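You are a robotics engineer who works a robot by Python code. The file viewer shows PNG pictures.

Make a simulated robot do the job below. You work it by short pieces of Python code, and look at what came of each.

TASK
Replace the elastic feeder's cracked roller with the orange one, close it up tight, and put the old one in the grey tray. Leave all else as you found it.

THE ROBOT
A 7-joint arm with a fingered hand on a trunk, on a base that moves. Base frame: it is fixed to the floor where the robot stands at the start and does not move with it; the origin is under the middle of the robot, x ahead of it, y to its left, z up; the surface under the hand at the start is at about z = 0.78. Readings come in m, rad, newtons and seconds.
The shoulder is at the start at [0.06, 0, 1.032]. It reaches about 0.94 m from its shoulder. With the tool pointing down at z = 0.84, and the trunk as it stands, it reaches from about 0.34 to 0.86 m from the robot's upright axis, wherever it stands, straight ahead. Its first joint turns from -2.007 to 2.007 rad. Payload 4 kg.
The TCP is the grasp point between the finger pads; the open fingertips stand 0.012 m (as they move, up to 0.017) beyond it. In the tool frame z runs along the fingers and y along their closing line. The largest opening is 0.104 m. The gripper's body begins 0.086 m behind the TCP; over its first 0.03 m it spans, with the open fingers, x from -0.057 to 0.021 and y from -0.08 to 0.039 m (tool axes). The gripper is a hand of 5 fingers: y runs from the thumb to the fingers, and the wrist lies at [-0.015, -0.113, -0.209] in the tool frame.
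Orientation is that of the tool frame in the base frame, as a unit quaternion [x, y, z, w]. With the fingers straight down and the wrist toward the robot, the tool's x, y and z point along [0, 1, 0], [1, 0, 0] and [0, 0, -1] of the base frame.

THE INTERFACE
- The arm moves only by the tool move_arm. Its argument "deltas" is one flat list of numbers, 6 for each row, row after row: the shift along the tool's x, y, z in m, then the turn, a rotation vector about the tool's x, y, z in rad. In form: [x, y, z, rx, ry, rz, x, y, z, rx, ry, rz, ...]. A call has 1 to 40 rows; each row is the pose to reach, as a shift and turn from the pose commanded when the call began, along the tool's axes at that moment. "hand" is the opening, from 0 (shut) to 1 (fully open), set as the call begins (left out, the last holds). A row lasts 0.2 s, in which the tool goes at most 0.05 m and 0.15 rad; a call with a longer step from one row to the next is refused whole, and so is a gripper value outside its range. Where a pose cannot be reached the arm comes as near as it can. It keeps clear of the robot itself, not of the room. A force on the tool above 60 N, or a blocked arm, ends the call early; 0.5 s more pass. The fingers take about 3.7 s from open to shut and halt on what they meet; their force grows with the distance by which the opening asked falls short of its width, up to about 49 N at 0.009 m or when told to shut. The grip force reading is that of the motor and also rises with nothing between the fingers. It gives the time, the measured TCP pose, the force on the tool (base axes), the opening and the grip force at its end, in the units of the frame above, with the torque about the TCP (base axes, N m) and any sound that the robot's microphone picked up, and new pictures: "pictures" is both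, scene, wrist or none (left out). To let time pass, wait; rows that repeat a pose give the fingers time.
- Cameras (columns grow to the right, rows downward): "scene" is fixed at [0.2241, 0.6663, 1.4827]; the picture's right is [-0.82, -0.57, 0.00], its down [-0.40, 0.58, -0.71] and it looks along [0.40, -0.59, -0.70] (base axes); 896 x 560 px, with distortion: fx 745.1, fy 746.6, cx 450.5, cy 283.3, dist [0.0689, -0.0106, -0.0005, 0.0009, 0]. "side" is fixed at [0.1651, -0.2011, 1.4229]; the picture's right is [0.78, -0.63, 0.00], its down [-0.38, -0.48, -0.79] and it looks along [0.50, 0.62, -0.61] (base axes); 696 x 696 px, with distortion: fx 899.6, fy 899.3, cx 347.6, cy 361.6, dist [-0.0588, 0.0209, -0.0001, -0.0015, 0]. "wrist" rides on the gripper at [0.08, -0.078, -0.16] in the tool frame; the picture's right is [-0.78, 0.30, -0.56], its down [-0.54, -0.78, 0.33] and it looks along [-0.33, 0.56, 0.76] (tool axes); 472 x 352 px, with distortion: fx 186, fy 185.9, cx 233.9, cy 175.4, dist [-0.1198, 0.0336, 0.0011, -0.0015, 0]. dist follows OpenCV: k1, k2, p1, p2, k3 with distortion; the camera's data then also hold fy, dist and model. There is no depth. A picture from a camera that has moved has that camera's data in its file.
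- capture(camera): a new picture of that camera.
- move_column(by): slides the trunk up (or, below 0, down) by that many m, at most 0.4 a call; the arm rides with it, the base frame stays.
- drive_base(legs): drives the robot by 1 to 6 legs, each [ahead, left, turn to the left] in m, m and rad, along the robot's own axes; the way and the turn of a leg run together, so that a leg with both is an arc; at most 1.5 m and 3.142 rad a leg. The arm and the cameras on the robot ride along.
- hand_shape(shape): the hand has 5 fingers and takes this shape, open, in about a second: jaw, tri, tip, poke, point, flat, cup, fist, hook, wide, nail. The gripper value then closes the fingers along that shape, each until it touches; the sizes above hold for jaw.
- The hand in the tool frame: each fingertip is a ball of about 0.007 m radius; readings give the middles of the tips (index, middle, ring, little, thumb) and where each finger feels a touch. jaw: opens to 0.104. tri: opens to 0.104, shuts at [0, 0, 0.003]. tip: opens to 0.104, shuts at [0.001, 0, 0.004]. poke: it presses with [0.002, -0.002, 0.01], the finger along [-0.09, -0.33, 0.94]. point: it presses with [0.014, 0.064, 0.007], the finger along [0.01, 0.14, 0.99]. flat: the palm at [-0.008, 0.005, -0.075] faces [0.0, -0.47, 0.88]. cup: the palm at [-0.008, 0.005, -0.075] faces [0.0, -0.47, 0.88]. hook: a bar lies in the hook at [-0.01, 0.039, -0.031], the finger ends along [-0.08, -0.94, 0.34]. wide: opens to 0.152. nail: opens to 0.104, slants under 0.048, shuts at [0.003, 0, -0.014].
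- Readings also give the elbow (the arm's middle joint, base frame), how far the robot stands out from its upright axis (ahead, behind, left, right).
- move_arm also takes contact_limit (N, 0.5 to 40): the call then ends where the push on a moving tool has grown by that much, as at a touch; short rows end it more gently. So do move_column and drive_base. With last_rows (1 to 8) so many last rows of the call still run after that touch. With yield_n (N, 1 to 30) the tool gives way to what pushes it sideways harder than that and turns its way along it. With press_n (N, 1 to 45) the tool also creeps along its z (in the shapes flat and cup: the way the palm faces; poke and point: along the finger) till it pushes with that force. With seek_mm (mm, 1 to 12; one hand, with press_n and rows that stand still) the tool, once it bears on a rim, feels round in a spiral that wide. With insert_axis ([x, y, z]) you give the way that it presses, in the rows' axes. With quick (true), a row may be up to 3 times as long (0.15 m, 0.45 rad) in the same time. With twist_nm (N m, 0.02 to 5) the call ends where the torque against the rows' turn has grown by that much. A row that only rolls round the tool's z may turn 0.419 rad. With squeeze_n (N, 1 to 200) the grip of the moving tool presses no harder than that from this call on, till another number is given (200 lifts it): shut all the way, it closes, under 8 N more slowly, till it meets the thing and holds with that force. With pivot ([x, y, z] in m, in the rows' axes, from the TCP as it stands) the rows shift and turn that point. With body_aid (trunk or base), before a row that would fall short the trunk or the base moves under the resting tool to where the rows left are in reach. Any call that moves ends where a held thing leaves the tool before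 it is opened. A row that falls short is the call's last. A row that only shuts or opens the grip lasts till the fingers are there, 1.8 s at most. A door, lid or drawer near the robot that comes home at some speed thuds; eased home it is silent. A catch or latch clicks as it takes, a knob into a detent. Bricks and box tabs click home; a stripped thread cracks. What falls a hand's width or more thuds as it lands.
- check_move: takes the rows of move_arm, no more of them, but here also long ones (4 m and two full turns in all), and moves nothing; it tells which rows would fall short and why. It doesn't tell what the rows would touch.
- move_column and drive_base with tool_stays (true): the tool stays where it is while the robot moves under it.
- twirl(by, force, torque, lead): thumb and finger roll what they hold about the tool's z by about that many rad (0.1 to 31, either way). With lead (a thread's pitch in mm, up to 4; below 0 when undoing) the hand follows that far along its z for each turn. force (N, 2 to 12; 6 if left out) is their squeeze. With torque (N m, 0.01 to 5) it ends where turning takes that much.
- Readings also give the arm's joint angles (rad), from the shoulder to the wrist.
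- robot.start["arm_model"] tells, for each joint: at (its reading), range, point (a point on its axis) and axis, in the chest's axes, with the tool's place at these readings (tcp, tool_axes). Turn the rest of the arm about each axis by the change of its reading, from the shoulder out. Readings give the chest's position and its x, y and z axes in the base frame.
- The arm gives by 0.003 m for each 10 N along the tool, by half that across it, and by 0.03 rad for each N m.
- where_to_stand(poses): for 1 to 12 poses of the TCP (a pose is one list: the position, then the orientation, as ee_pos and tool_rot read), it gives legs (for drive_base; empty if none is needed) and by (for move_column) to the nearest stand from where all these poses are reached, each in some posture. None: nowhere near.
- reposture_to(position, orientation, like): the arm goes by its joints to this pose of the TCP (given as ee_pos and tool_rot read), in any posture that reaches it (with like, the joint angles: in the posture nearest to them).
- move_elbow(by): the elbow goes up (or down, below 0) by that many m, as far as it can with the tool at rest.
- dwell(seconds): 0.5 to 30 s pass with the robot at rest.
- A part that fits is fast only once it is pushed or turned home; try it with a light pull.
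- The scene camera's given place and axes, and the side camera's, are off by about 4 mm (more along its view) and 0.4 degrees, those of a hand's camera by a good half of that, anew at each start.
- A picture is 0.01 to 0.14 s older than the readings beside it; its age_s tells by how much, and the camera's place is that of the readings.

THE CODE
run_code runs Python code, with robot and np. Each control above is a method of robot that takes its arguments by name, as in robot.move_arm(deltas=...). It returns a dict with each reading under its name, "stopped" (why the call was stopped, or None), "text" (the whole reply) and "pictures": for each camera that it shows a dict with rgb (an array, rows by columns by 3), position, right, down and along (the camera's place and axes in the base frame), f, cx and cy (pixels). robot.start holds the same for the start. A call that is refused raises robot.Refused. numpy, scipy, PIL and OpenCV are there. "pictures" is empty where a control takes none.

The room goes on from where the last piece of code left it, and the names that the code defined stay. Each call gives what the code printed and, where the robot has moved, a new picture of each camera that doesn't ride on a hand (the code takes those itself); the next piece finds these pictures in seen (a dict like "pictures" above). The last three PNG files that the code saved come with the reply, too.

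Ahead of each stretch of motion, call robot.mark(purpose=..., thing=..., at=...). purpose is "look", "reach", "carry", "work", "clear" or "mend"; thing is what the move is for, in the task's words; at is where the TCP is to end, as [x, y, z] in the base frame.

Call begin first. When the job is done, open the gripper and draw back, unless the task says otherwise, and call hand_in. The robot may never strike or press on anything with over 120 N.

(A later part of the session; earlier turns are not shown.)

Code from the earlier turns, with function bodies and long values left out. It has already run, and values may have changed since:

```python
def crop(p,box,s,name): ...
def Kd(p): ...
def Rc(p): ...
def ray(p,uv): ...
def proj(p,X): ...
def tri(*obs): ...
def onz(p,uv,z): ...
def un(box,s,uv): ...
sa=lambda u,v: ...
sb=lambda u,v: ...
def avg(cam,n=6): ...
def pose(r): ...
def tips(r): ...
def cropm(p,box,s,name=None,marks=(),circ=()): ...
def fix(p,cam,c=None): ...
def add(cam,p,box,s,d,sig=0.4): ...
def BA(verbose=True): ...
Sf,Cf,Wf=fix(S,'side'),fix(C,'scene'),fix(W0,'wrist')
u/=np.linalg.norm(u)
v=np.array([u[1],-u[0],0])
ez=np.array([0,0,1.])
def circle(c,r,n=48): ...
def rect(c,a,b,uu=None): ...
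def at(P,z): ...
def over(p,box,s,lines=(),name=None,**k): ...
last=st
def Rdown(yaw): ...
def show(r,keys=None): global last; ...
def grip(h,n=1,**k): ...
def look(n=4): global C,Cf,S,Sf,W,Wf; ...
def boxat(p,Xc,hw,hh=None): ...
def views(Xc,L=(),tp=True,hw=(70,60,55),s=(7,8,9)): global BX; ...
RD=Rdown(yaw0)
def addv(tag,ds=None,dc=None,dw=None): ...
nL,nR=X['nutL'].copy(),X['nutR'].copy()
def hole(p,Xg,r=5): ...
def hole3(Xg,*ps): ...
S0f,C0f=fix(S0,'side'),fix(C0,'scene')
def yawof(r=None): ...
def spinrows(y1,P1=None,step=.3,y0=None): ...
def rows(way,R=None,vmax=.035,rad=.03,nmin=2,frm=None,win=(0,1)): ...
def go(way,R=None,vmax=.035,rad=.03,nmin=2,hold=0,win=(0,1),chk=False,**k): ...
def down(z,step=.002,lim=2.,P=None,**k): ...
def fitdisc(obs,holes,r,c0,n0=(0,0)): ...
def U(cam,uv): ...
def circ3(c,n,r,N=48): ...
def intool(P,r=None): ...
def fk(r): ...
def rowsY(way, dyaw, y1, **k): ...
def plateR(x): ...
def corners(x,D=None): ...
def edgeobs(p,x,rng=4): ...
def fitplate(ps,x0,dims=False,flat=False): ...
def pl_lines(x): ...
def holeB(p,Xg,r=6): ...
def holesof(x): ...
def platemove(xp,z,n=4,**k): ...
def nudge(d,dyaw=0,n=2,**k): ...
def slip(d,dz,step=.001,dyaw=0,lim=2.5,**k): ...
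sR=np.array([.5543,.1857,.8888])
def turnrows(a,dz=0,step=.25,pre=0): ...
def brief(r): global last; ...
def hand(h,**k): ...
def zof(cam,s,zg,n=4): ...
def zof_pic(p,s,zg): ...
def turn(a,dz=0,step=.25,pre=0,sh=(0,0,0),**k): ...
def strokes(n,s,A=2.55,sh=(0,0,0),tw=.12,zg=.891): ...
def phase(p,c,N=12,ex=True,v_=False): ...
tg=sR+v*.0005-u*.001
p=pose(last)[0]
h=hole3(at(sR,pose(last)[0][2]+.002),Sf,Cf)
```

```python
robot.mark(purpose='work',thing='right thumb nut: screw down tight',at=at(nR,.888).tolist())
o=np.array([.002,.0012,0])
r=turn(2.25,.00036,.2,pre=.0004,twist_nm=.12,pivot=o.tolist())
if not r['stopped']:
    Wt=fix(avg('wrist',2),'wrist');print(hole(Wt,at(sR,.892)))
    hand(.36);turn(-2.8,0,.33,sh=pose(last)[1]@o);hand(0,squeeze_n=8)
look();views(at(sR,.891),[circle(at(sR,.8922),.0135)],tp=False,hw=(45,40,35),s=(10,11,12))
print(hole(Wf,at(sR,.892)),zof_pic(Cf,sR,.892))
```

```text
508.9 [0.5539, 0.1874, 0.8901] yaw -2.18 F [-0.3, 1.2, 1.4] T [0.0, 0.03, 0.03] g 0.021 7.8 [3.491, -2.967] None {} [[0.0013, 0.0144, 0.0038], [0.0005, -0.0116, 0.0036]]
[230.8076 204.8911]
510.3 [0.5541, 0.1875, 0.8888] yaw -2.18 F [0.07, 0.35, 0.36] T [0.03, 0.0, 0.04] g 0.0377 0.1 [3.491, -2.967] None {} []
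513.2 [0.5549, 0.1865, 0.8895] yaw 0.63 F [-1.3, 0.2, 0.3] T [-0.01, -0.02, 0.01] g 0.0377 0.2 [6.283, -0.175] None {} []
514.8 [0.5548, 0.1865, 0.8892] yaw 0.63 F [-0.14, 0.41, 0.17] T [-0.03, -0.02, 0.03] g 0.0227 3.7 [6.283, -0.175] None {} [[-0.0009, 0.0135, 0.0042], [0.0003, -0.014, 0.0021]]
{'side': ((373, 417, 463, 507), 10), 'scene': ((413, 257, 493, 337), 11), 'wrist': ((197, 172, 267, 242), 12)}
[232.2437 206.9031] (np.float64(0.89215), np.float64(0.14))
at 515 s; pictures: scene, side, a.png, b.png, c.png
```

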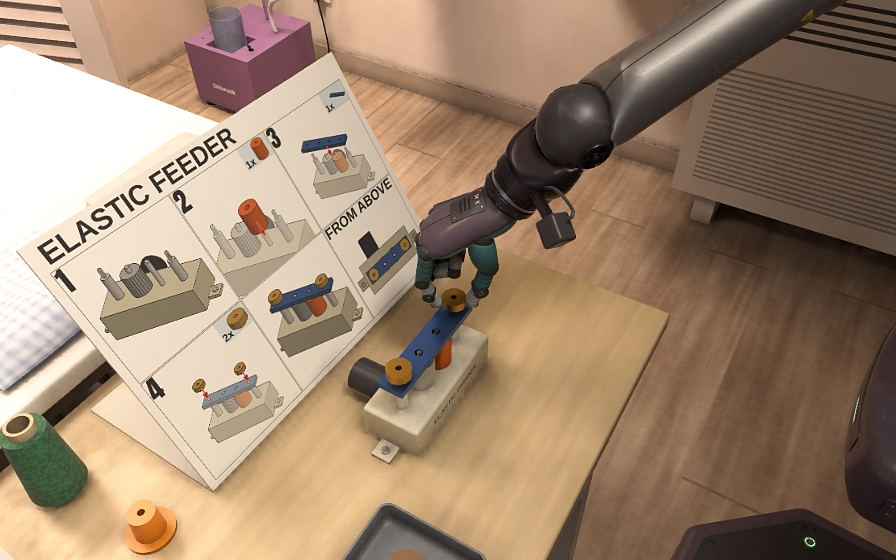

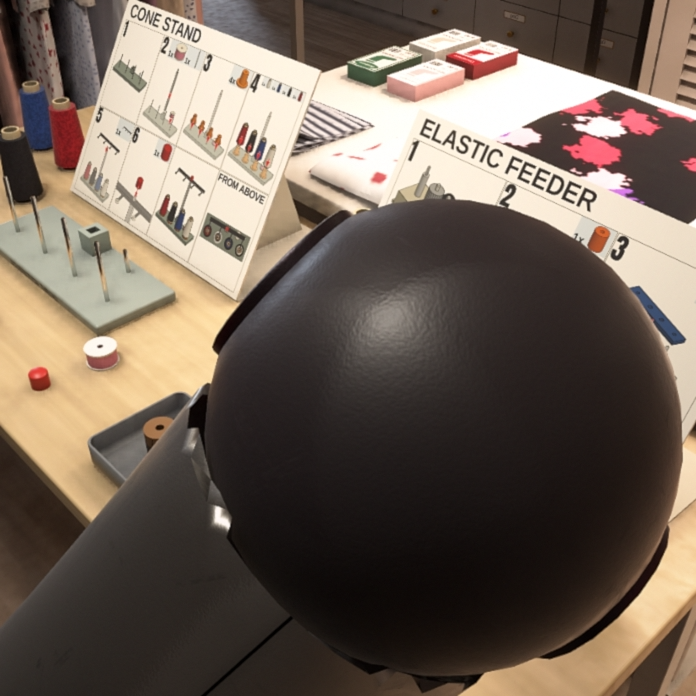

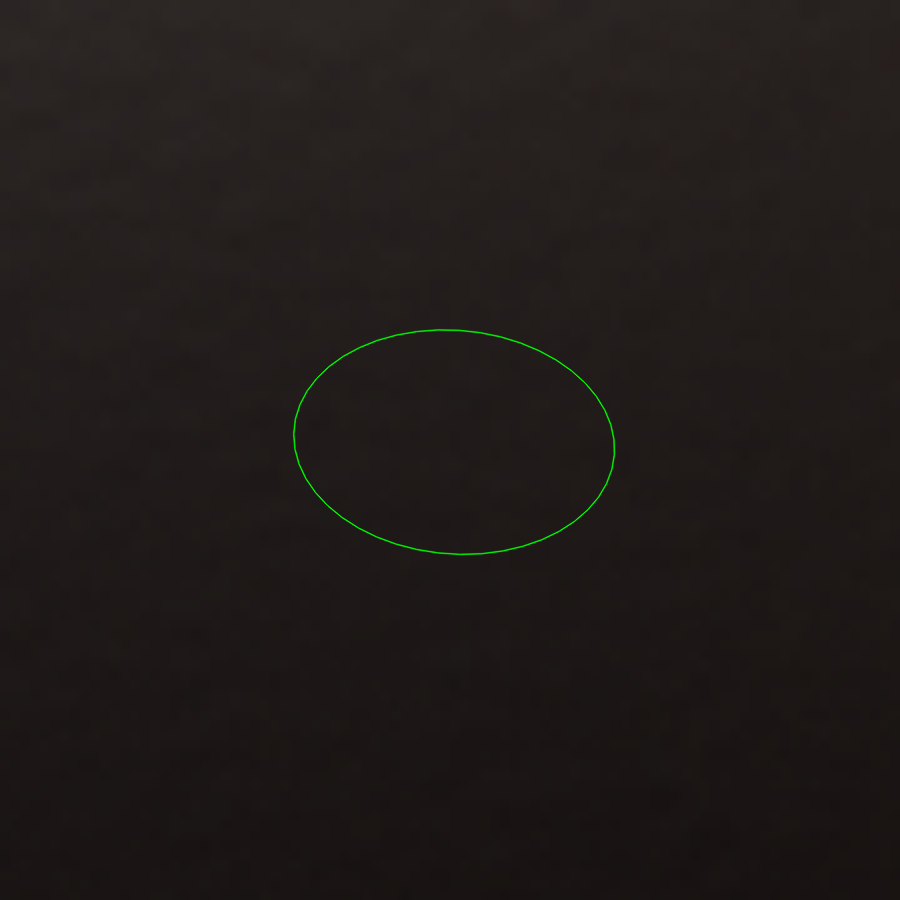

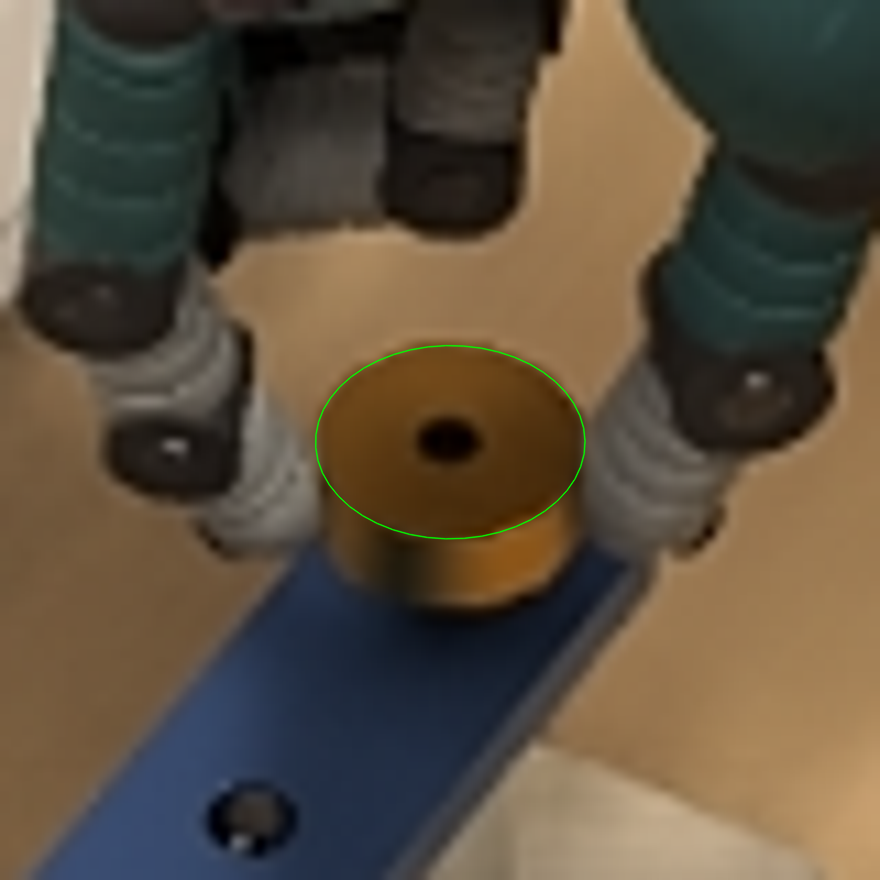

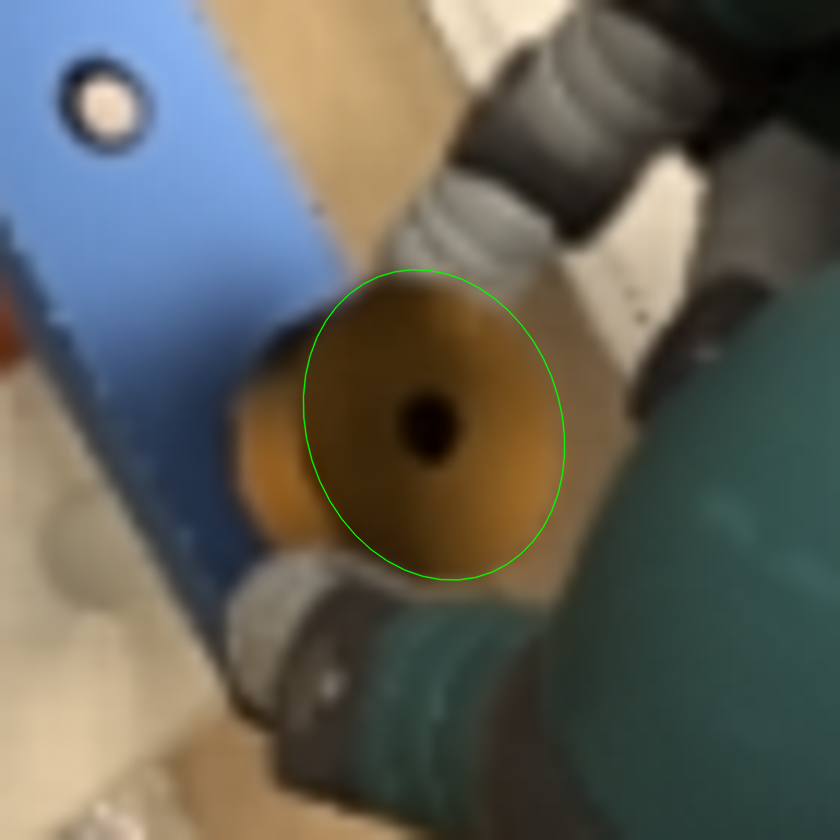

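```python
def strokes(n,s,A,sh=(0,0,0),tw=.12,zg=.891):
    for i in range(n):
        r=turn(A,A/6.283*.001,.25,sh=sh,twist_nm=tw)
        if r['stopped'] or np.linalg.norm(r['force'])>7: return r
        hand(.34);turn(-A,-.0002,.33,sh=-np.array(sh));hand(0,squeeze_n=8)
        print('  nut z',zof('scene',s,zg))
r=strokes(8,sR,2.8,zg=.8905)
```

```text
518.6 [0.5557, 0.1852, 0.8884] yaw -2.17 F [0.1, -1.5, 0.0] T [0.03, 0.02, 0.05] g 0.0223 8.4 [3.491, -2.967] None {} [[-0.0003, 0.0134, 0.0038], [-0.0008, -0.0134, 0.0034]]
520.5 [0.554, 0.1865, 0.8895] yaw -2.17 F [0.08, -0.42, -0.73] T [-0.01, -0.01, 0.02] g 0.0355 0.1 [3.491, -2.967] None {} []
523.3 [0.5543, 0.185, 0.8887] yaw 0.63 F [0.5, 0.0, 0.4] T [0.01, 0.01, -0.01] g 0.0355 0.0 [6.283, -0.175] None {} []
525.0 [0.555, 0.1851, 0.8891] yaw 0.62 F [0.83, 0.32, 0.05] T [0.02, 0.0, 0.02] g 0.0239 8.0 [6.283, -0.175] None {} [[0.0002, 0.0145, 0.0041], [0.0024, -0.0131, 0.0029]]
  nut z (np.float64(0.89185), np.float64(0.15))
528.6 [0.5527, 0.1865, 0.8879] yaw -2.17 F [-0.4, 0.2, 0.8] T [-0.03, 0.0, 0.06] g 0.0243 8.3 [3.491, -2.967] None {} [[-0.0011, 0.0145, 0.0033], [0.0015, -0.0142, 0.0033]]
530.0 [0.5532, 0.186, 0.8881] yaw -2.17 F [-0.5, 0.42, -0.45] T [0.02, 0.01, 0.02] g 0.0363 0.0 [3.491, -2.967] None {} []
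532.9 [0.5534, 0.1853, 0.8891] yaw 0.63 F [0.8, 0.5, -0.9] T [-0.04, 0.01, -0.01] g 0.0366 0.1 [6.283, -0.175] None {} []
534.5 [0.5545, 0.1856, 0.8891] yaw 0.63 F [0.81, 0.4, 0.28] T [0.02, -0.03, -0.01] g 0.0226 7.7 [6.283, -0.175] None {} [[0.0011, 0.0138, 0.0039], [0.0004, -0.0133, 0.0008]]
  nut z (np.float64(0.8913), np.float64(0.13))
538.0 [0.554, 0.1857, 0.8879] yaw -2.17 F [-0.7, -1.1, 0.6] T [0.01, 0.03, 0.03] g 0.022 6.3 [3.491, -2.967] None {} [[0.0006, 0.0127, 0.0036], [0.0004, -0.0132, 0.0033]]
539.6 [0.5569, 0.186, 0.8884] yaw -2.17 F [0.08, -0.3, 0.42] T [-0.03, 0.01, 0.0] g 0.0341 0.1 [3.491, -2.967] None {} []
542.4 [0.5524, 0.1846, 0.889] yaw 0.63 F [0.0, 0.1, 0.7] T [-0.02, 0.0, 0.01] g 0.0346 0.0 [6.283, -0.175] None {} []
544.1 [0.5527, 0.1844, 0.8886] yaw 0.62 F [0.13, 0.17, 0.22] T [0.02, 0.02, 0.04] g 0.0232 5.5 [6.283, -0.175] None {} [[-0.0006, 0.0141, 0.0041], [0.0022, -0.0129, 0.0028]]
  nut z (np.float64(0.8909), np.float64(0.19))
547.4 [0.5552, 0.1869, 0.8876] yaw -2.17 F [0.1, 0.4, 0.7] T [-0.01, 0.02, 0.07] g 0.0221 7.9 [3.491, -2.967] None {} [[-0.0011, 0.014, 0.0046], [0.0009, -0.013, 0.0027]]
548.9 [0.5553, 0.1871, 0.8875] yaw -2.17 F [0.09, -0.55, -0.25] T [0.01, 0.0, 0.02] g 0.0348 0.1 [3.491, -2.967] None {} []
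551.7 [0.554, 0.1848, 0.8871] yaw 0.63 F [0.1, -0.1, 0.6] T [0.02, 0.01, 0.02] g 0.0348 0.1 [6.283, -0.175] None {} []
553.4 [0.5545, 0.1851, 0.8874] yaw 0.63 F [1.03, 0.37, -0.11] T [0.04, -0.03, 0.0] g 0.0199 8.0 [6.283, -0.175] None {} [[0.0013, 0.0143, 0.0048], [-0.0006, -0.0126, 0.0036]]
  nut z (np.float64(0.8906), np.float64(0.13))
556.8 [0.5541, 0.1851, 0.8866] yaw -2.18 F [-0.8, -2.7, -0.3] T [-0.01, 0.03, 0.06] g 0.021 7.9 [3.491, -2.967] None {} [[0.0009, 0.0123, 0.0045], [-0.0003, -0.0141, 0.0033]]
558.2 [0.5542, 0.1856, 0.8871] yaw -2.18 F [-0.35, -0.77, -0.26] T [0.01, 0.01, 0.01] g 0.0362 0.0 [3.491, -2.967] None {} []
561.1 [0.5554, 0.185, 0.8886] yaw 0.63 F [0.8, -0.8, -0.1] T [0.0, 0.0, -0.01] g 0.0362 0.0 [6.283, -0.175] None {} []
562.7 [0.555, 0.1863, 0.8876] yaw 0.63 F [0.61, 0.56, -0.04] T [0.02, -0.04, 0.03] g 0.0198 7.6 [6.283, -0.175] None {} [[-0.0008, 0.0128, 0.004], [0.0013, -0.0145, 0.0024]]
  nut z (np.float64(0.89015), np.float64(0.13))
566.0 [0.5539, 0.1858, 0.8877] yaw -2.17 F [0.5, -1.0, 0.1] T [-0.01, -0.02, 0.04] g 0.0197 8.1 [3.491, -2.967] None {} [[-0.0003, 0.0123, 0.0034], [0.0024, -0.0136, 0.0034]]
567.4 [0.5539, 0.1863, 0.8878] yaw -2.17 F [-0.22, -0.54, -0.12] T [0.0, 0.01, -0.01] g 0.0363 0.0 [3.491, -2.967] None {} []
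570.2 [0.5527, 0.1864, 0.8877] yaw 0.63 F [-0.8, -0.1, -1.1] T [0.02, -0.01, 0.04] g 0.0358 0.1 [6.283, -0.175] None {} []
571.9 [0.5531, 0.1864, 0.8874] yaw 0.62 F [0.38, 0.23, 0.15] T [0.0, -0.01, -0.05] g 0.0226 8.2 [6.283, -0.175] None {} [[0.0011, 0.0138, 0.0034], [-0.0004, -0.0125, 0.0025]]
  nut z (np.float64(0.88955), np.float64(0.07))
575.2 [0.5542, 0.1862, 0.8863] yaw -2.17 F [2.4, 1.9, -0.8] T [0.01, 0.0, 0.02] g 0.0219 8.4 [3.491, -2.967] None {} [[0.0018, 0.0125, 0.0038], [0.0005, -0.0136, 0.0033]]
576.7 [0.5533, 0.1858, 0.8874] yaw -2.17 F [0.5, 0.09, -0.32] T [0.03, 0.0, -0.01] g 0.0351 0.1 [3.491, -2.967] None {} []
579.6 [0.5534, 0.1858, 0.8877] yaw 0.62 F [-0.1, -0.3, 0.0] T [0.02, -0.01, 0.0] g 0.0351 0.1 [6.283, -0.175] None {} []
581.3 [0.5535, 0.1857, 0.8876] yaw 0.62 F [0.13, 0.09, 0.21] T [-0.02, -0.04, 0.02] g 0.0243 7.4 [6.283, -0.175] None {} [[0.0002, 0.0137, 0.0039], [0.001, -0.0127, 0.0021]]
  nut z (np.float64(0.88925), np.float64(0.03))
584.6 [0.5551, 0.1864, 0.8866] yaw -2.18 F [0.4, 2.4, -0.3] T [0.0, -0.02, 0.02] g 0.0249 8.0 [3.491, -2.967] None {} [[-0.0006, 0.0131, 0.0032], [0.0024, -0.0137, 0.0033]]
586.1 [0.5541, 0.1856, 0.8867] yaw -2.18 F [0.04, 0.9, -0.15] T [0.0, -0.01, -0.02] g 0.0363 0.1 [3.491, -2.967] None {} []
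588.9 [0.5539, 0.1854, 0.8868] yaw 0.63 F [-0.7, -0.8, 0.3] T [0.02, 0.01, 0.0] g 0.0366 0.0 [6.283, -0.175] None {} []
590.6 [0.5539, 0.1852, 0.8862] yaw 0.63 F [0.2, -0.16, 0.23] T [-0.02, -0.01, 0.01] g 0.0249 7.7 [6.283, -0.175] None {} [[0.0004, 0.0147, 0.0035], [-0.0014, -0.0133, 0.003]]
  nut z (np.float64(0.8889), np.float64(0.1))
at 591 s; pictures: scene, side
```

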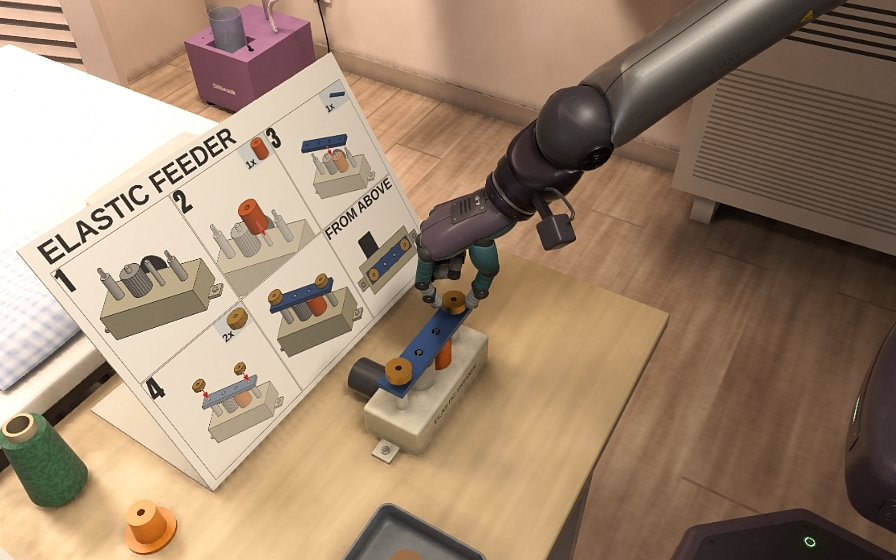

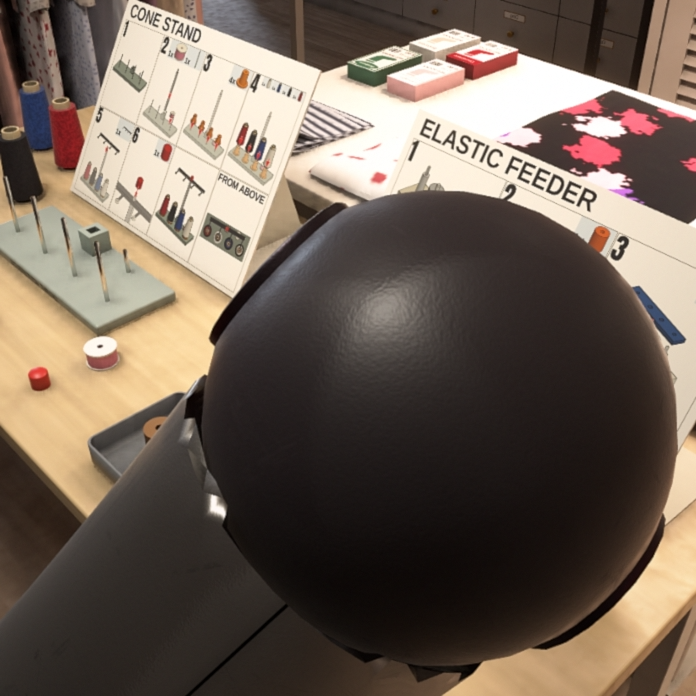

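```python
r=turn(2.8,.0003,.12,twist_nm=.12,squeeze_n=12)
if not r['stopped']:
    hand(.34);turn(-2.8,-.0003,.33);hand(0,squeeze_n=12);print('  nut z',zof('scene',sR,.889))
    r=turn(2.5,.0002,.1,twist_nm=.12)
print(r['text'])
look(6);views(at(sR,.889),[circle(sR,.0135)],tp=False,hw=(45,40,35),s=(10,11,12));print(phase(Wf,sR))
```

```text
595.9 [0.5545, 0.1867, 0.8863] yaw -1.58 F [-1.1, -0.5, 1.1] T [0.02, -0.02, 0.12] g 0.0218 12.2 [4.014, -2.443] stopped in row 21: the torque grew by the amount asked; the commanded pose is now the measured one {} [[-0.0005, 0.0135, 0.0037], [-0.0002, -0.013, 0.0025]]
t: 595.9
ee_pos: [0.5545, 0.1867, 0.8863]
tool_rot: [1.0, -0.006, 0.001, 0.002]
force: [-1.1, -0.5, 1.1]
ft_torque: [0.02, -0.02, 0.12]
finger_gap: 0.0218
grip_force: 12.2
shape: tip
fingertips: [[0.001, 0.0171, 0.0038], [-0.008, -0.0015, -0.059], [-0.0247, -0.0052, -0.0666], [-0.0368, -0.0061, -0.0714], [-0.0015, -0.0177, 0.0031]]
touch: [[-0.0005, 0.0135, 0.0037], -, -, -, [-0.0002, -0.013, 0.0025]]
joint angles: [-0.401, 0.843, 0.269, 1.253, 2.435, -1.532, -0.733]
elbow: [0.2999, 0.1009, 1.2638]
joints allow a turn about the tool's z of: [4.014, -2.443]
trunk travel left (down, up): [-0.611, 0.379]
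robot x, y, heading: [-0.0, 0.0007, 0.001]
stands out: [0.594, 0.276, 0.367, 0.276]
chest position: [0.0006, 0.0018, 1.031]
chest axes: [[1.0, 0.0, -0.0016], [0.0, 1.0, -0.0015], [0.0016, 0.0015, 1.0]]
stopped in row 21: the torque grew by the amount asked; the commanded pose is now the measured one
{'side': ((373, 418, 463, 508), 10), 'scene': ((413, 259, 493, 339), 11), 'wrist': ((196, 171, 266, 241), 12)}
[(1.6, 0.12, 0.02), (14.6, 0.08, 0.04), (18.7, 0.11, 0.05)]
at 596 s; pictures: scene, side, a.png, b.png, c.png
```

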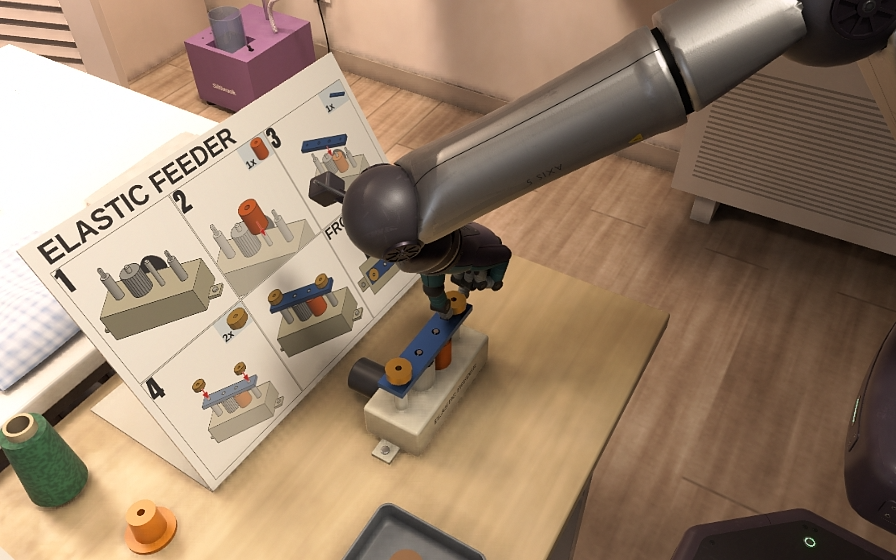

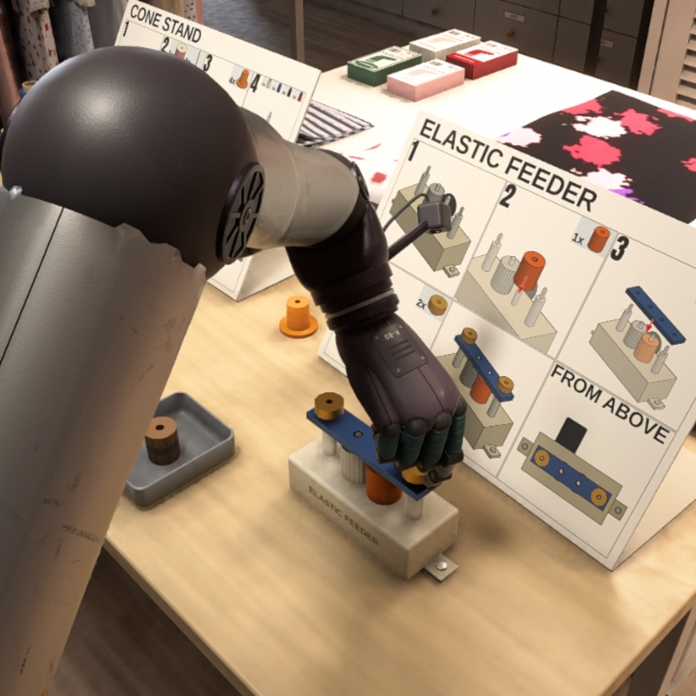

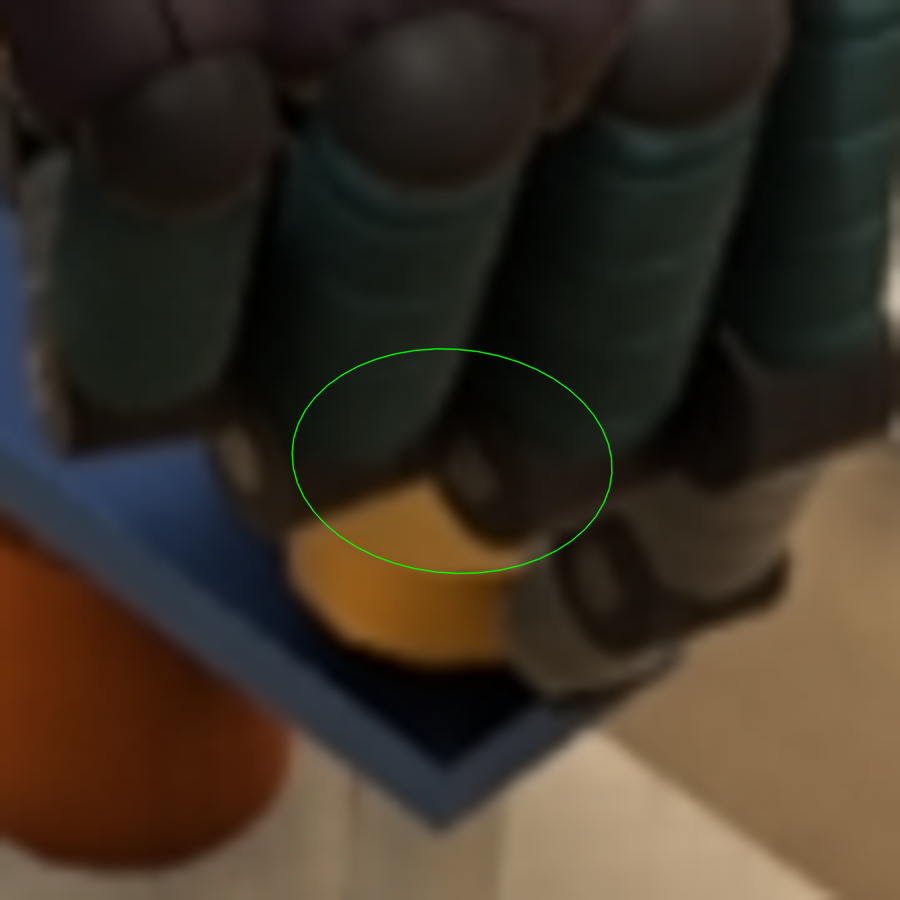

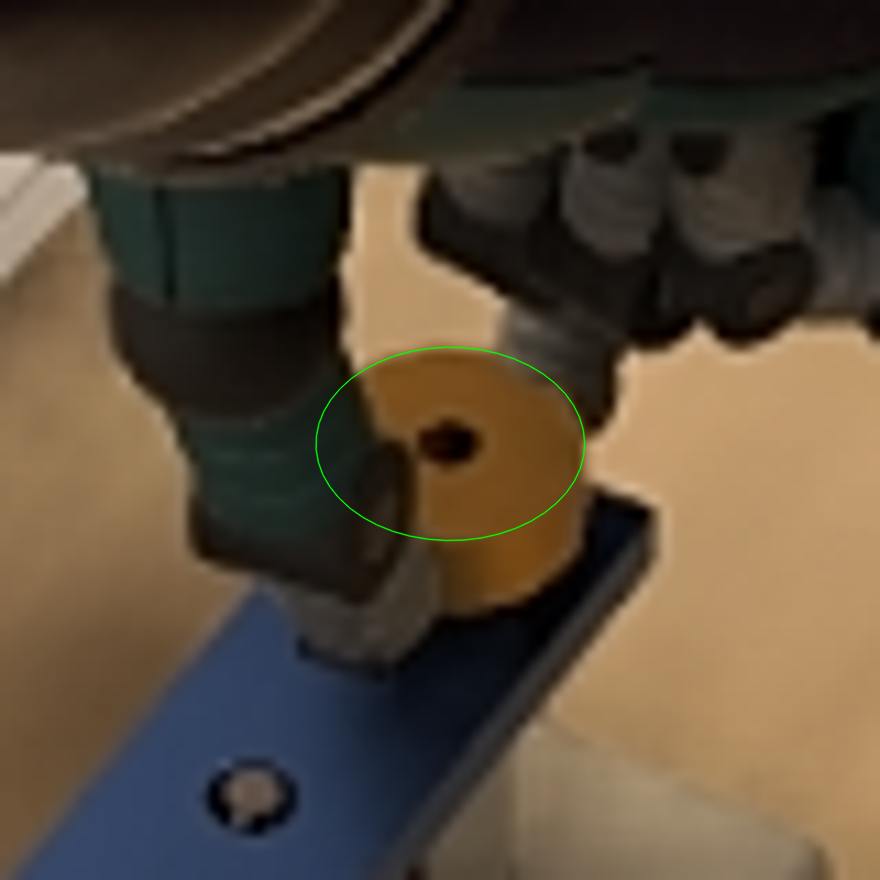

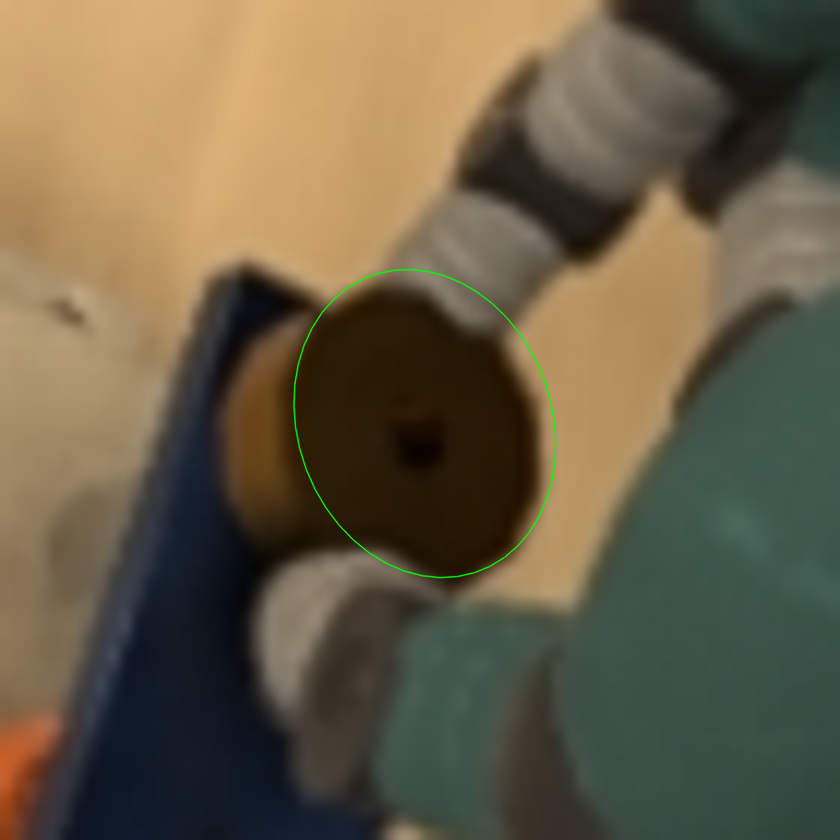

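```python
r=turn(.55,0,.05,twist_nm=.18)
print(r['text'])
look(6);print(phase(Wf,sR),phase(Cf,sR),phase(C0f,sR,12,False),phase(S0f,sR,12,False))
```

```text
599.6 [0.5548, 0.1867, 0.8865] yaw -2.12 F [0.2, 2.5, 0.6] T [-0.01, 0.02, 0.23] g 0.0217 11.3 [3.491, -2.967] None {} [[-0.0003, 0.0132, 0.0031], [0.0017, -0.0145, 0.0033]]
t: 599.6
ee_pos: [0.5548, 0.1867, 0.8865]
tool_rot: [0.962, -0.273, 0.003, 0.002]
force: [0.2, 2.5, 0.6]
ft_torque: [-0.01, 0.02, 0.23]
finger_gap: 0.0217
grip_force: 11.3
shape: tip
fingertips: [[0.001, 0.0171, 0.0038], [-0.008, -0.0015, -0.059], [-0.0247, -0.0052, -0.0666], [-0.0368, -0.0061, -0.0714], [-0.0011, -0.0184, 0.0027]]
touch: [[-0.0003, 0.0132, 0.0031], -, -, -, [0.0017, -0.0145, 0.0033]]
joint angles: [-0.377, 0.976, 0.244, 0.998, 2.663, -1.785, -0.396]
elbow: [0.3294, 0.1086, 1.2266]
joints allow a turn about the tool's z of: [3.491, -2.967]
trunk travel left (down, up): [-0.611, 0.379]
robot x, y, heading: [-0.0, 0.0007, 0.001]
stands out: [0.664, 0.276, 0.357, 0.276]
chest position: [0.0009, 0.0021, 1.031]
chest axes: [[1.0, 0.0, -0.002], [0.0, 1.0, -0.0018], [0.002, 0.0018, 1.0]]
[(24.2, 0.1, 0.03), (26.6, 0.09, 0.04), (25.8, 0.09, 0.04)] [(23.3, 0.24, 0.1), (23.9, 0.12, 0.05), (21.1, 0.13, 0.05)] [(2.5, 0.11, 0.05), (3.9, 0.19, 0.05), (6.5, 0.22, 0.15)] [(0.5, 0.08, 0.05), (4.3, 0.08, 0.02), (3.3, 0.14, 0.06)]
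at 600 s; pictures: scene, side
```

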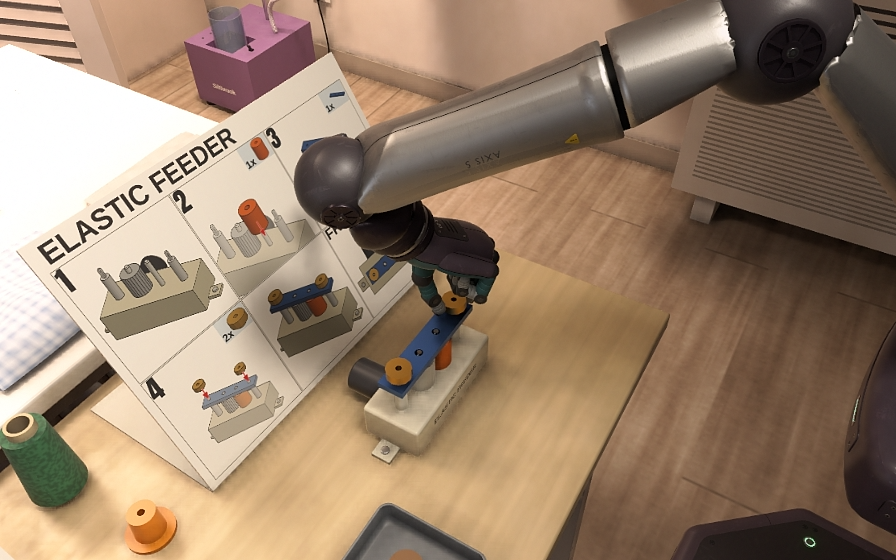

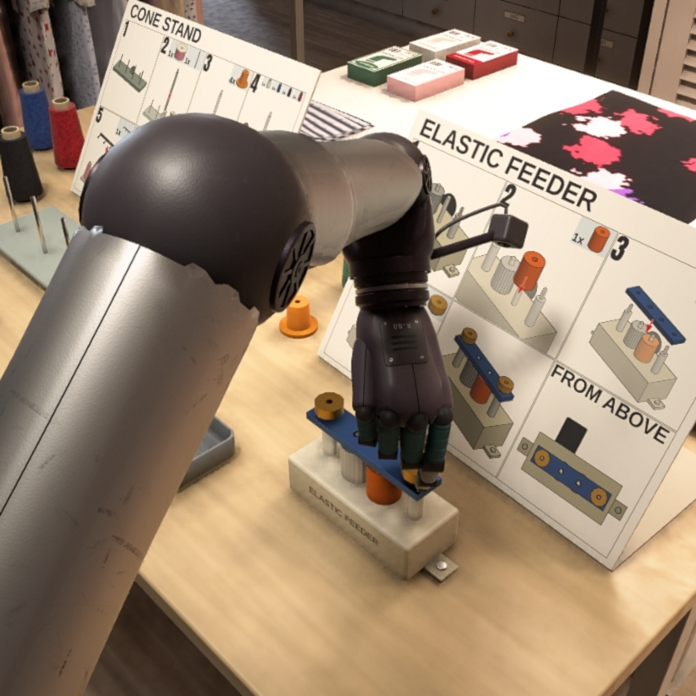

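```python
r=turn(.16,0,.05,twist_nm=.09)
print(r['text'][:260])
look(6);print(phase(Wf,sR),phase(Cf,sR))
```

```text
601.3 [0.5514, 0.1881, 0.8873] yaw -2.29 F [-4.9, 6.3, 1.2] T [0.0, 0.01, 0.14] g 0.0238 11.9 [3.316, -3.142] None {} [[0.0013, 0.0127, 0.0031], [0.0028, -0.0137, 0.0034]]
t: 601.3
ee_pos: [0.5514, 0.1881, 0.8873]
tool_rot: [0.937, -0.35, 0.0, -0.003]
force: [-4.9, 6.3, 1.2]
ft_torque: [0.0, 0.01, 0.14]
finger_gap: 0.0238
grip_force: 11.9
shape: tip
fingertips: [[0.0001, 0.0167, 0.0032], [-0.008, -0.0015, -0.059], [-0.0247, -0.0
[(13.8, 0.09, 0.01), (27.4, 0.05, 0.05), (28.6, 0.25, 0.04)] [(23.9, 0.28, 0.13), (22.0, 0.16, 0.07), (21.0, 0.16, 0.06)]
at 601 s; pictures: scene, side
```

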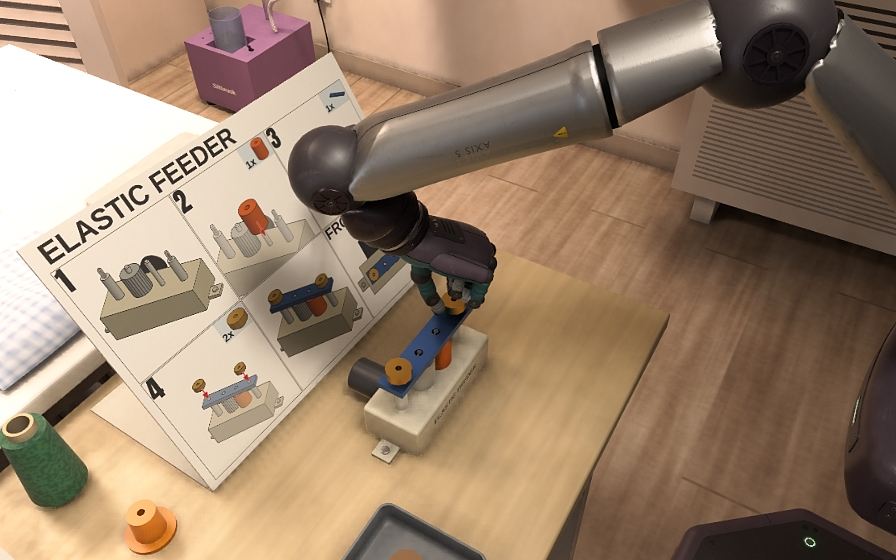

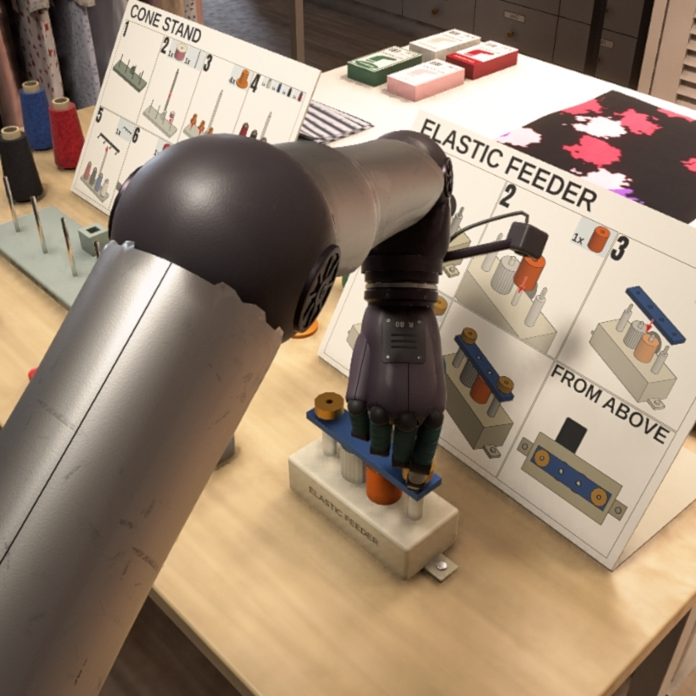

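```python
print(r['text'][260:])
hand(.38)
p=pose(last)[0]
turn(-2.6,0,.3,sh=np.array([.5540,.1852,.8868])-p)
look(6);hw_=hole(Wf,sR);print(hw_,phase(Cf,sR),zof_pic(Cf,sR,.8888))
views(at(sR,.889),[circle(sR,.0135)],hw=(45,40,35),s=(10,11,12))
```

```text
052, -0.0666], [-0.0368, -0.0061, -0.0714], [0.0007, -0.0181, 0.003]]
touch: [[0.0013, 0.0127, 0.0031], -, -, -, [0.0028, -0.0137, 0.0034]]
joint angles: [-0.342, 1.007, 0.279, 0.942, 2.724, -1.838, -0.267]
elbow: [0.3388, 0.0966, 1.2194]
joints allow a turn about the tool's z of: [3.316, -3.142]
trunk travel left (down, up): [-0.611, 0.379]
robot x, y, heading: [-0.0001, 0.0008, 0.001]
stands out: [0.68, 0.276, 0.346, 0.276]
chest position: [0.0005, 0.0024, 1.03]
chest axes: [[1.0, 0.0004, -0.0015], [-0.0004, 1.0, -0.0022], [0.0015, 0.0022, 1.0]]
603.3 [0.5518, 0.1878, 0.8873] yaw -2.29 F [-0.91, 1.26, 0.0] T [0.03, -0.03, 0.0] g 0.0393 0.0 [3.316, -3.142] None {} []
606.1 [0.5565, 0.1825, 0.8863] yaw 0.31 F [0.6, -0.2, 0.3] T [0.01, -0.03, -0.01] g 0.0392 0.1 [5.934, -0.524] None {} []
[228.5406 206.6269] [(22.1, 0.15, 0.05), (16.7, 0.05, 0.05), (20.9, 0.23, 0.05)] (np.float64(0.88885), np.float64(0.02))
{'side': ((373, 418, 463, 508), 10), 'scene': ((413, 259, 493, 339), 11), 'wrist': ((194, 170, 264, 240), 12)}
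at 606 s; pictures: scene, side, a.png, b.png, c.png
```

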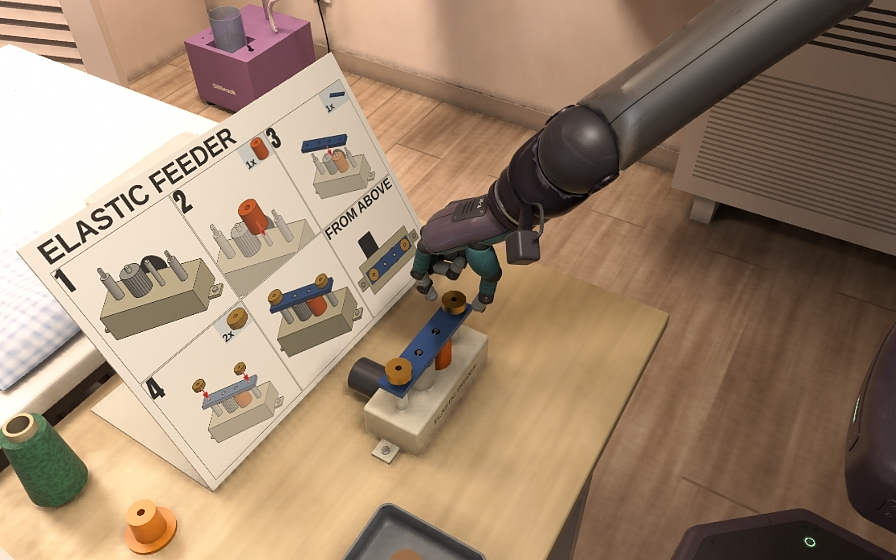

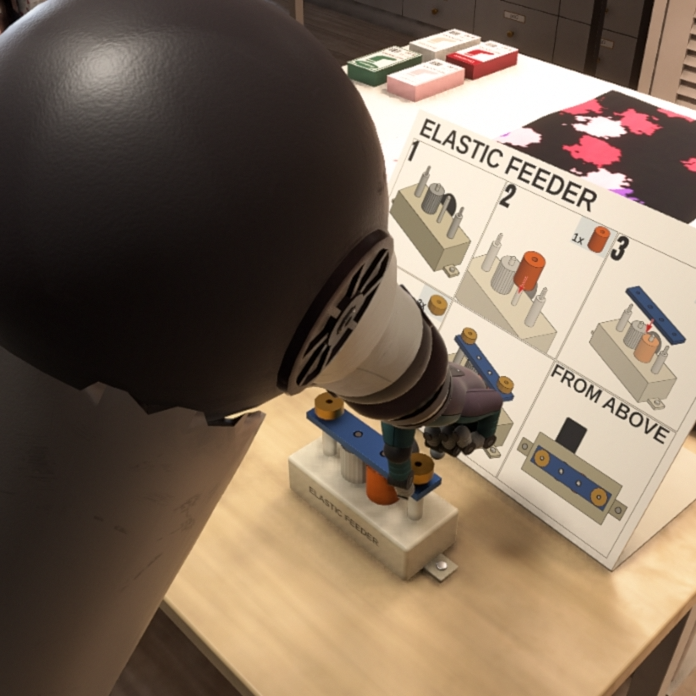

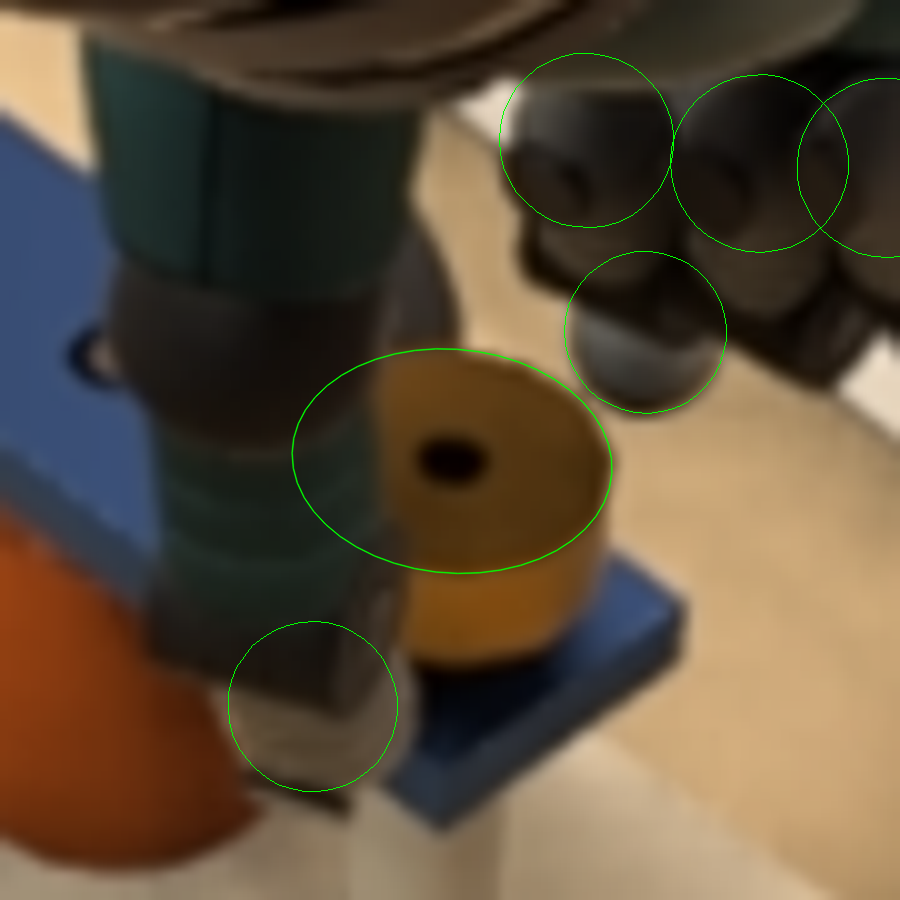

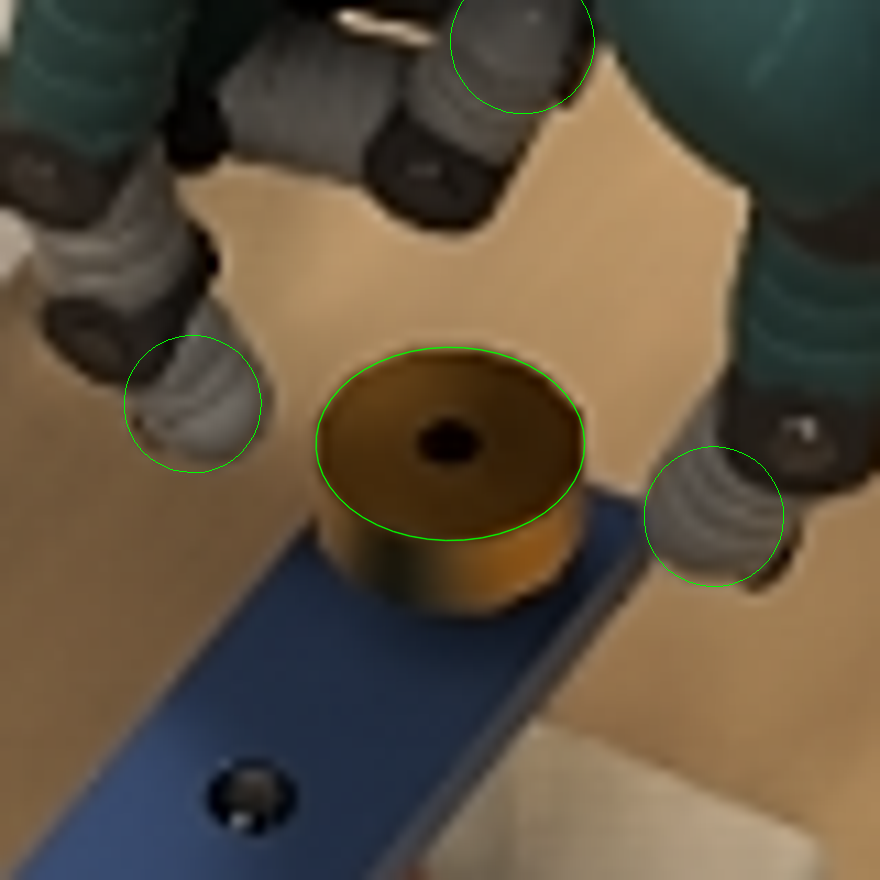

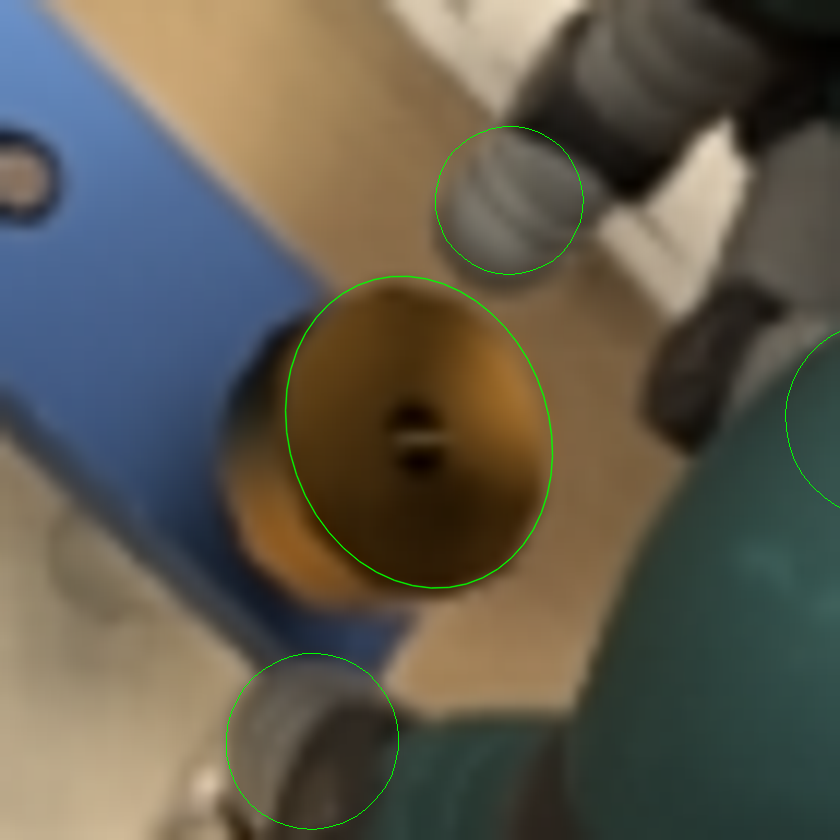

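```python
dq=pose(last)[1].T@(onz(Wf,hw_,sR[2])-onz(Wf,(231.4,207.3),sR[2]));print(dq)
brief(robot.move_arm(deltas=list(np.r_[dq*.45,0,0,0])+list(np.r_[dq*.85,0,0,0]),hand=.33))
hand(0,squeeze_n=14)
r=turn(.4,0,.04,twist_nm=.27)
print(r['text'])
look(6);print(phase(Wf,sR),phase(Cf,sR),phase(Sf,sR))
```

```text
[ 0.0033 -0.001  -0.    ]
607.3 [0.5552, 0.1829, 0.8869] yaw 0.31 F [-0.5, 0.4, 0.1] T [-0.03, 0.02, -0.03] g 0.0318 0.0 [5.934, -0.524] None {} []
608.8 [0.5555, 0.1828, 0.8866] yaw 0.31 F [1.0, 0.33, -0.01] T [-0.01, -0.02, 0.04] g 0.0187 13.9 [5.934, -0.524] None {} [[-0.0001, 0.0126, 0.0042], [0.0013, -0.0124, 0.0041]]
612.1 [0.5552, 0.1815, 0.8841] yaw -0.09 F [0.1, -6.7, 0.0] T [-0.01, -0.04, 0.18] g 0.0183 13.6 [5.585, -0.873] None {} [[0.0032, 0.0116, 0.0041], [0.0007, -0.0142, 0.0035]]
t: 612.1
ee_pos: [0.5552, 0.1815, 0.8841]
tool_rot: [0.739, 0.674, -0.001, 0.004]
force: [0.1, -6.7, 0.0]
ft_torque: [-0.01, -0.04, 0.18]
finger_gap: 0.0183
grip_force: 13.6
shape: tip
fingertips: [[0.0014, 0.016, 0.005], [-0.0082, -0.0036, -0.0587], [-0.0247, -0.0043, -0.0663], [-0.0363, -0.0065, -0.0701], [-0.0014, -0.0184, 0.0037]]
touch: [[0.0032, 0.0116, 0.0041], -, -, -, [0.0007, -0.0142, 0.0035]]
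joint angles: [-0.072, 0.539, 0.463, 1.845, 1.861, -0.555, -1.587]
elbow: [0.2392, 0.013, 1.3337]
joints allow a turn about the tool's z of: [5.585, -0.873]
trunk travel left (down, up): [-0.611, 0.379]
robot x, y, heading: [-0.0, 0.0007, 0.001]
stands out: [0.598, 0.276, 0.276, 0.276]
chest position: [0.002, -0.0001, 1.0312]
chest axes: [[1.0, -0.0001, -0.0014], [0.0001, 1.0, -0.0002], [0.0014, 0.0002, 1.0]]
[(23.4, 0.16, 0.02), (17.7, 0.11, 0.05), (23.9, 0.17, 0.04)] [(20.8, 0.12, 0.03), (27.4, 0.02, 0.02), (23.6, 0.34, 0.06)] [(22.9, 0.12, 0.05), (22.1, 0.15, 0.02), (9.9, 0.04, 0.04)]
at 612 s; pictures: scene, side
```

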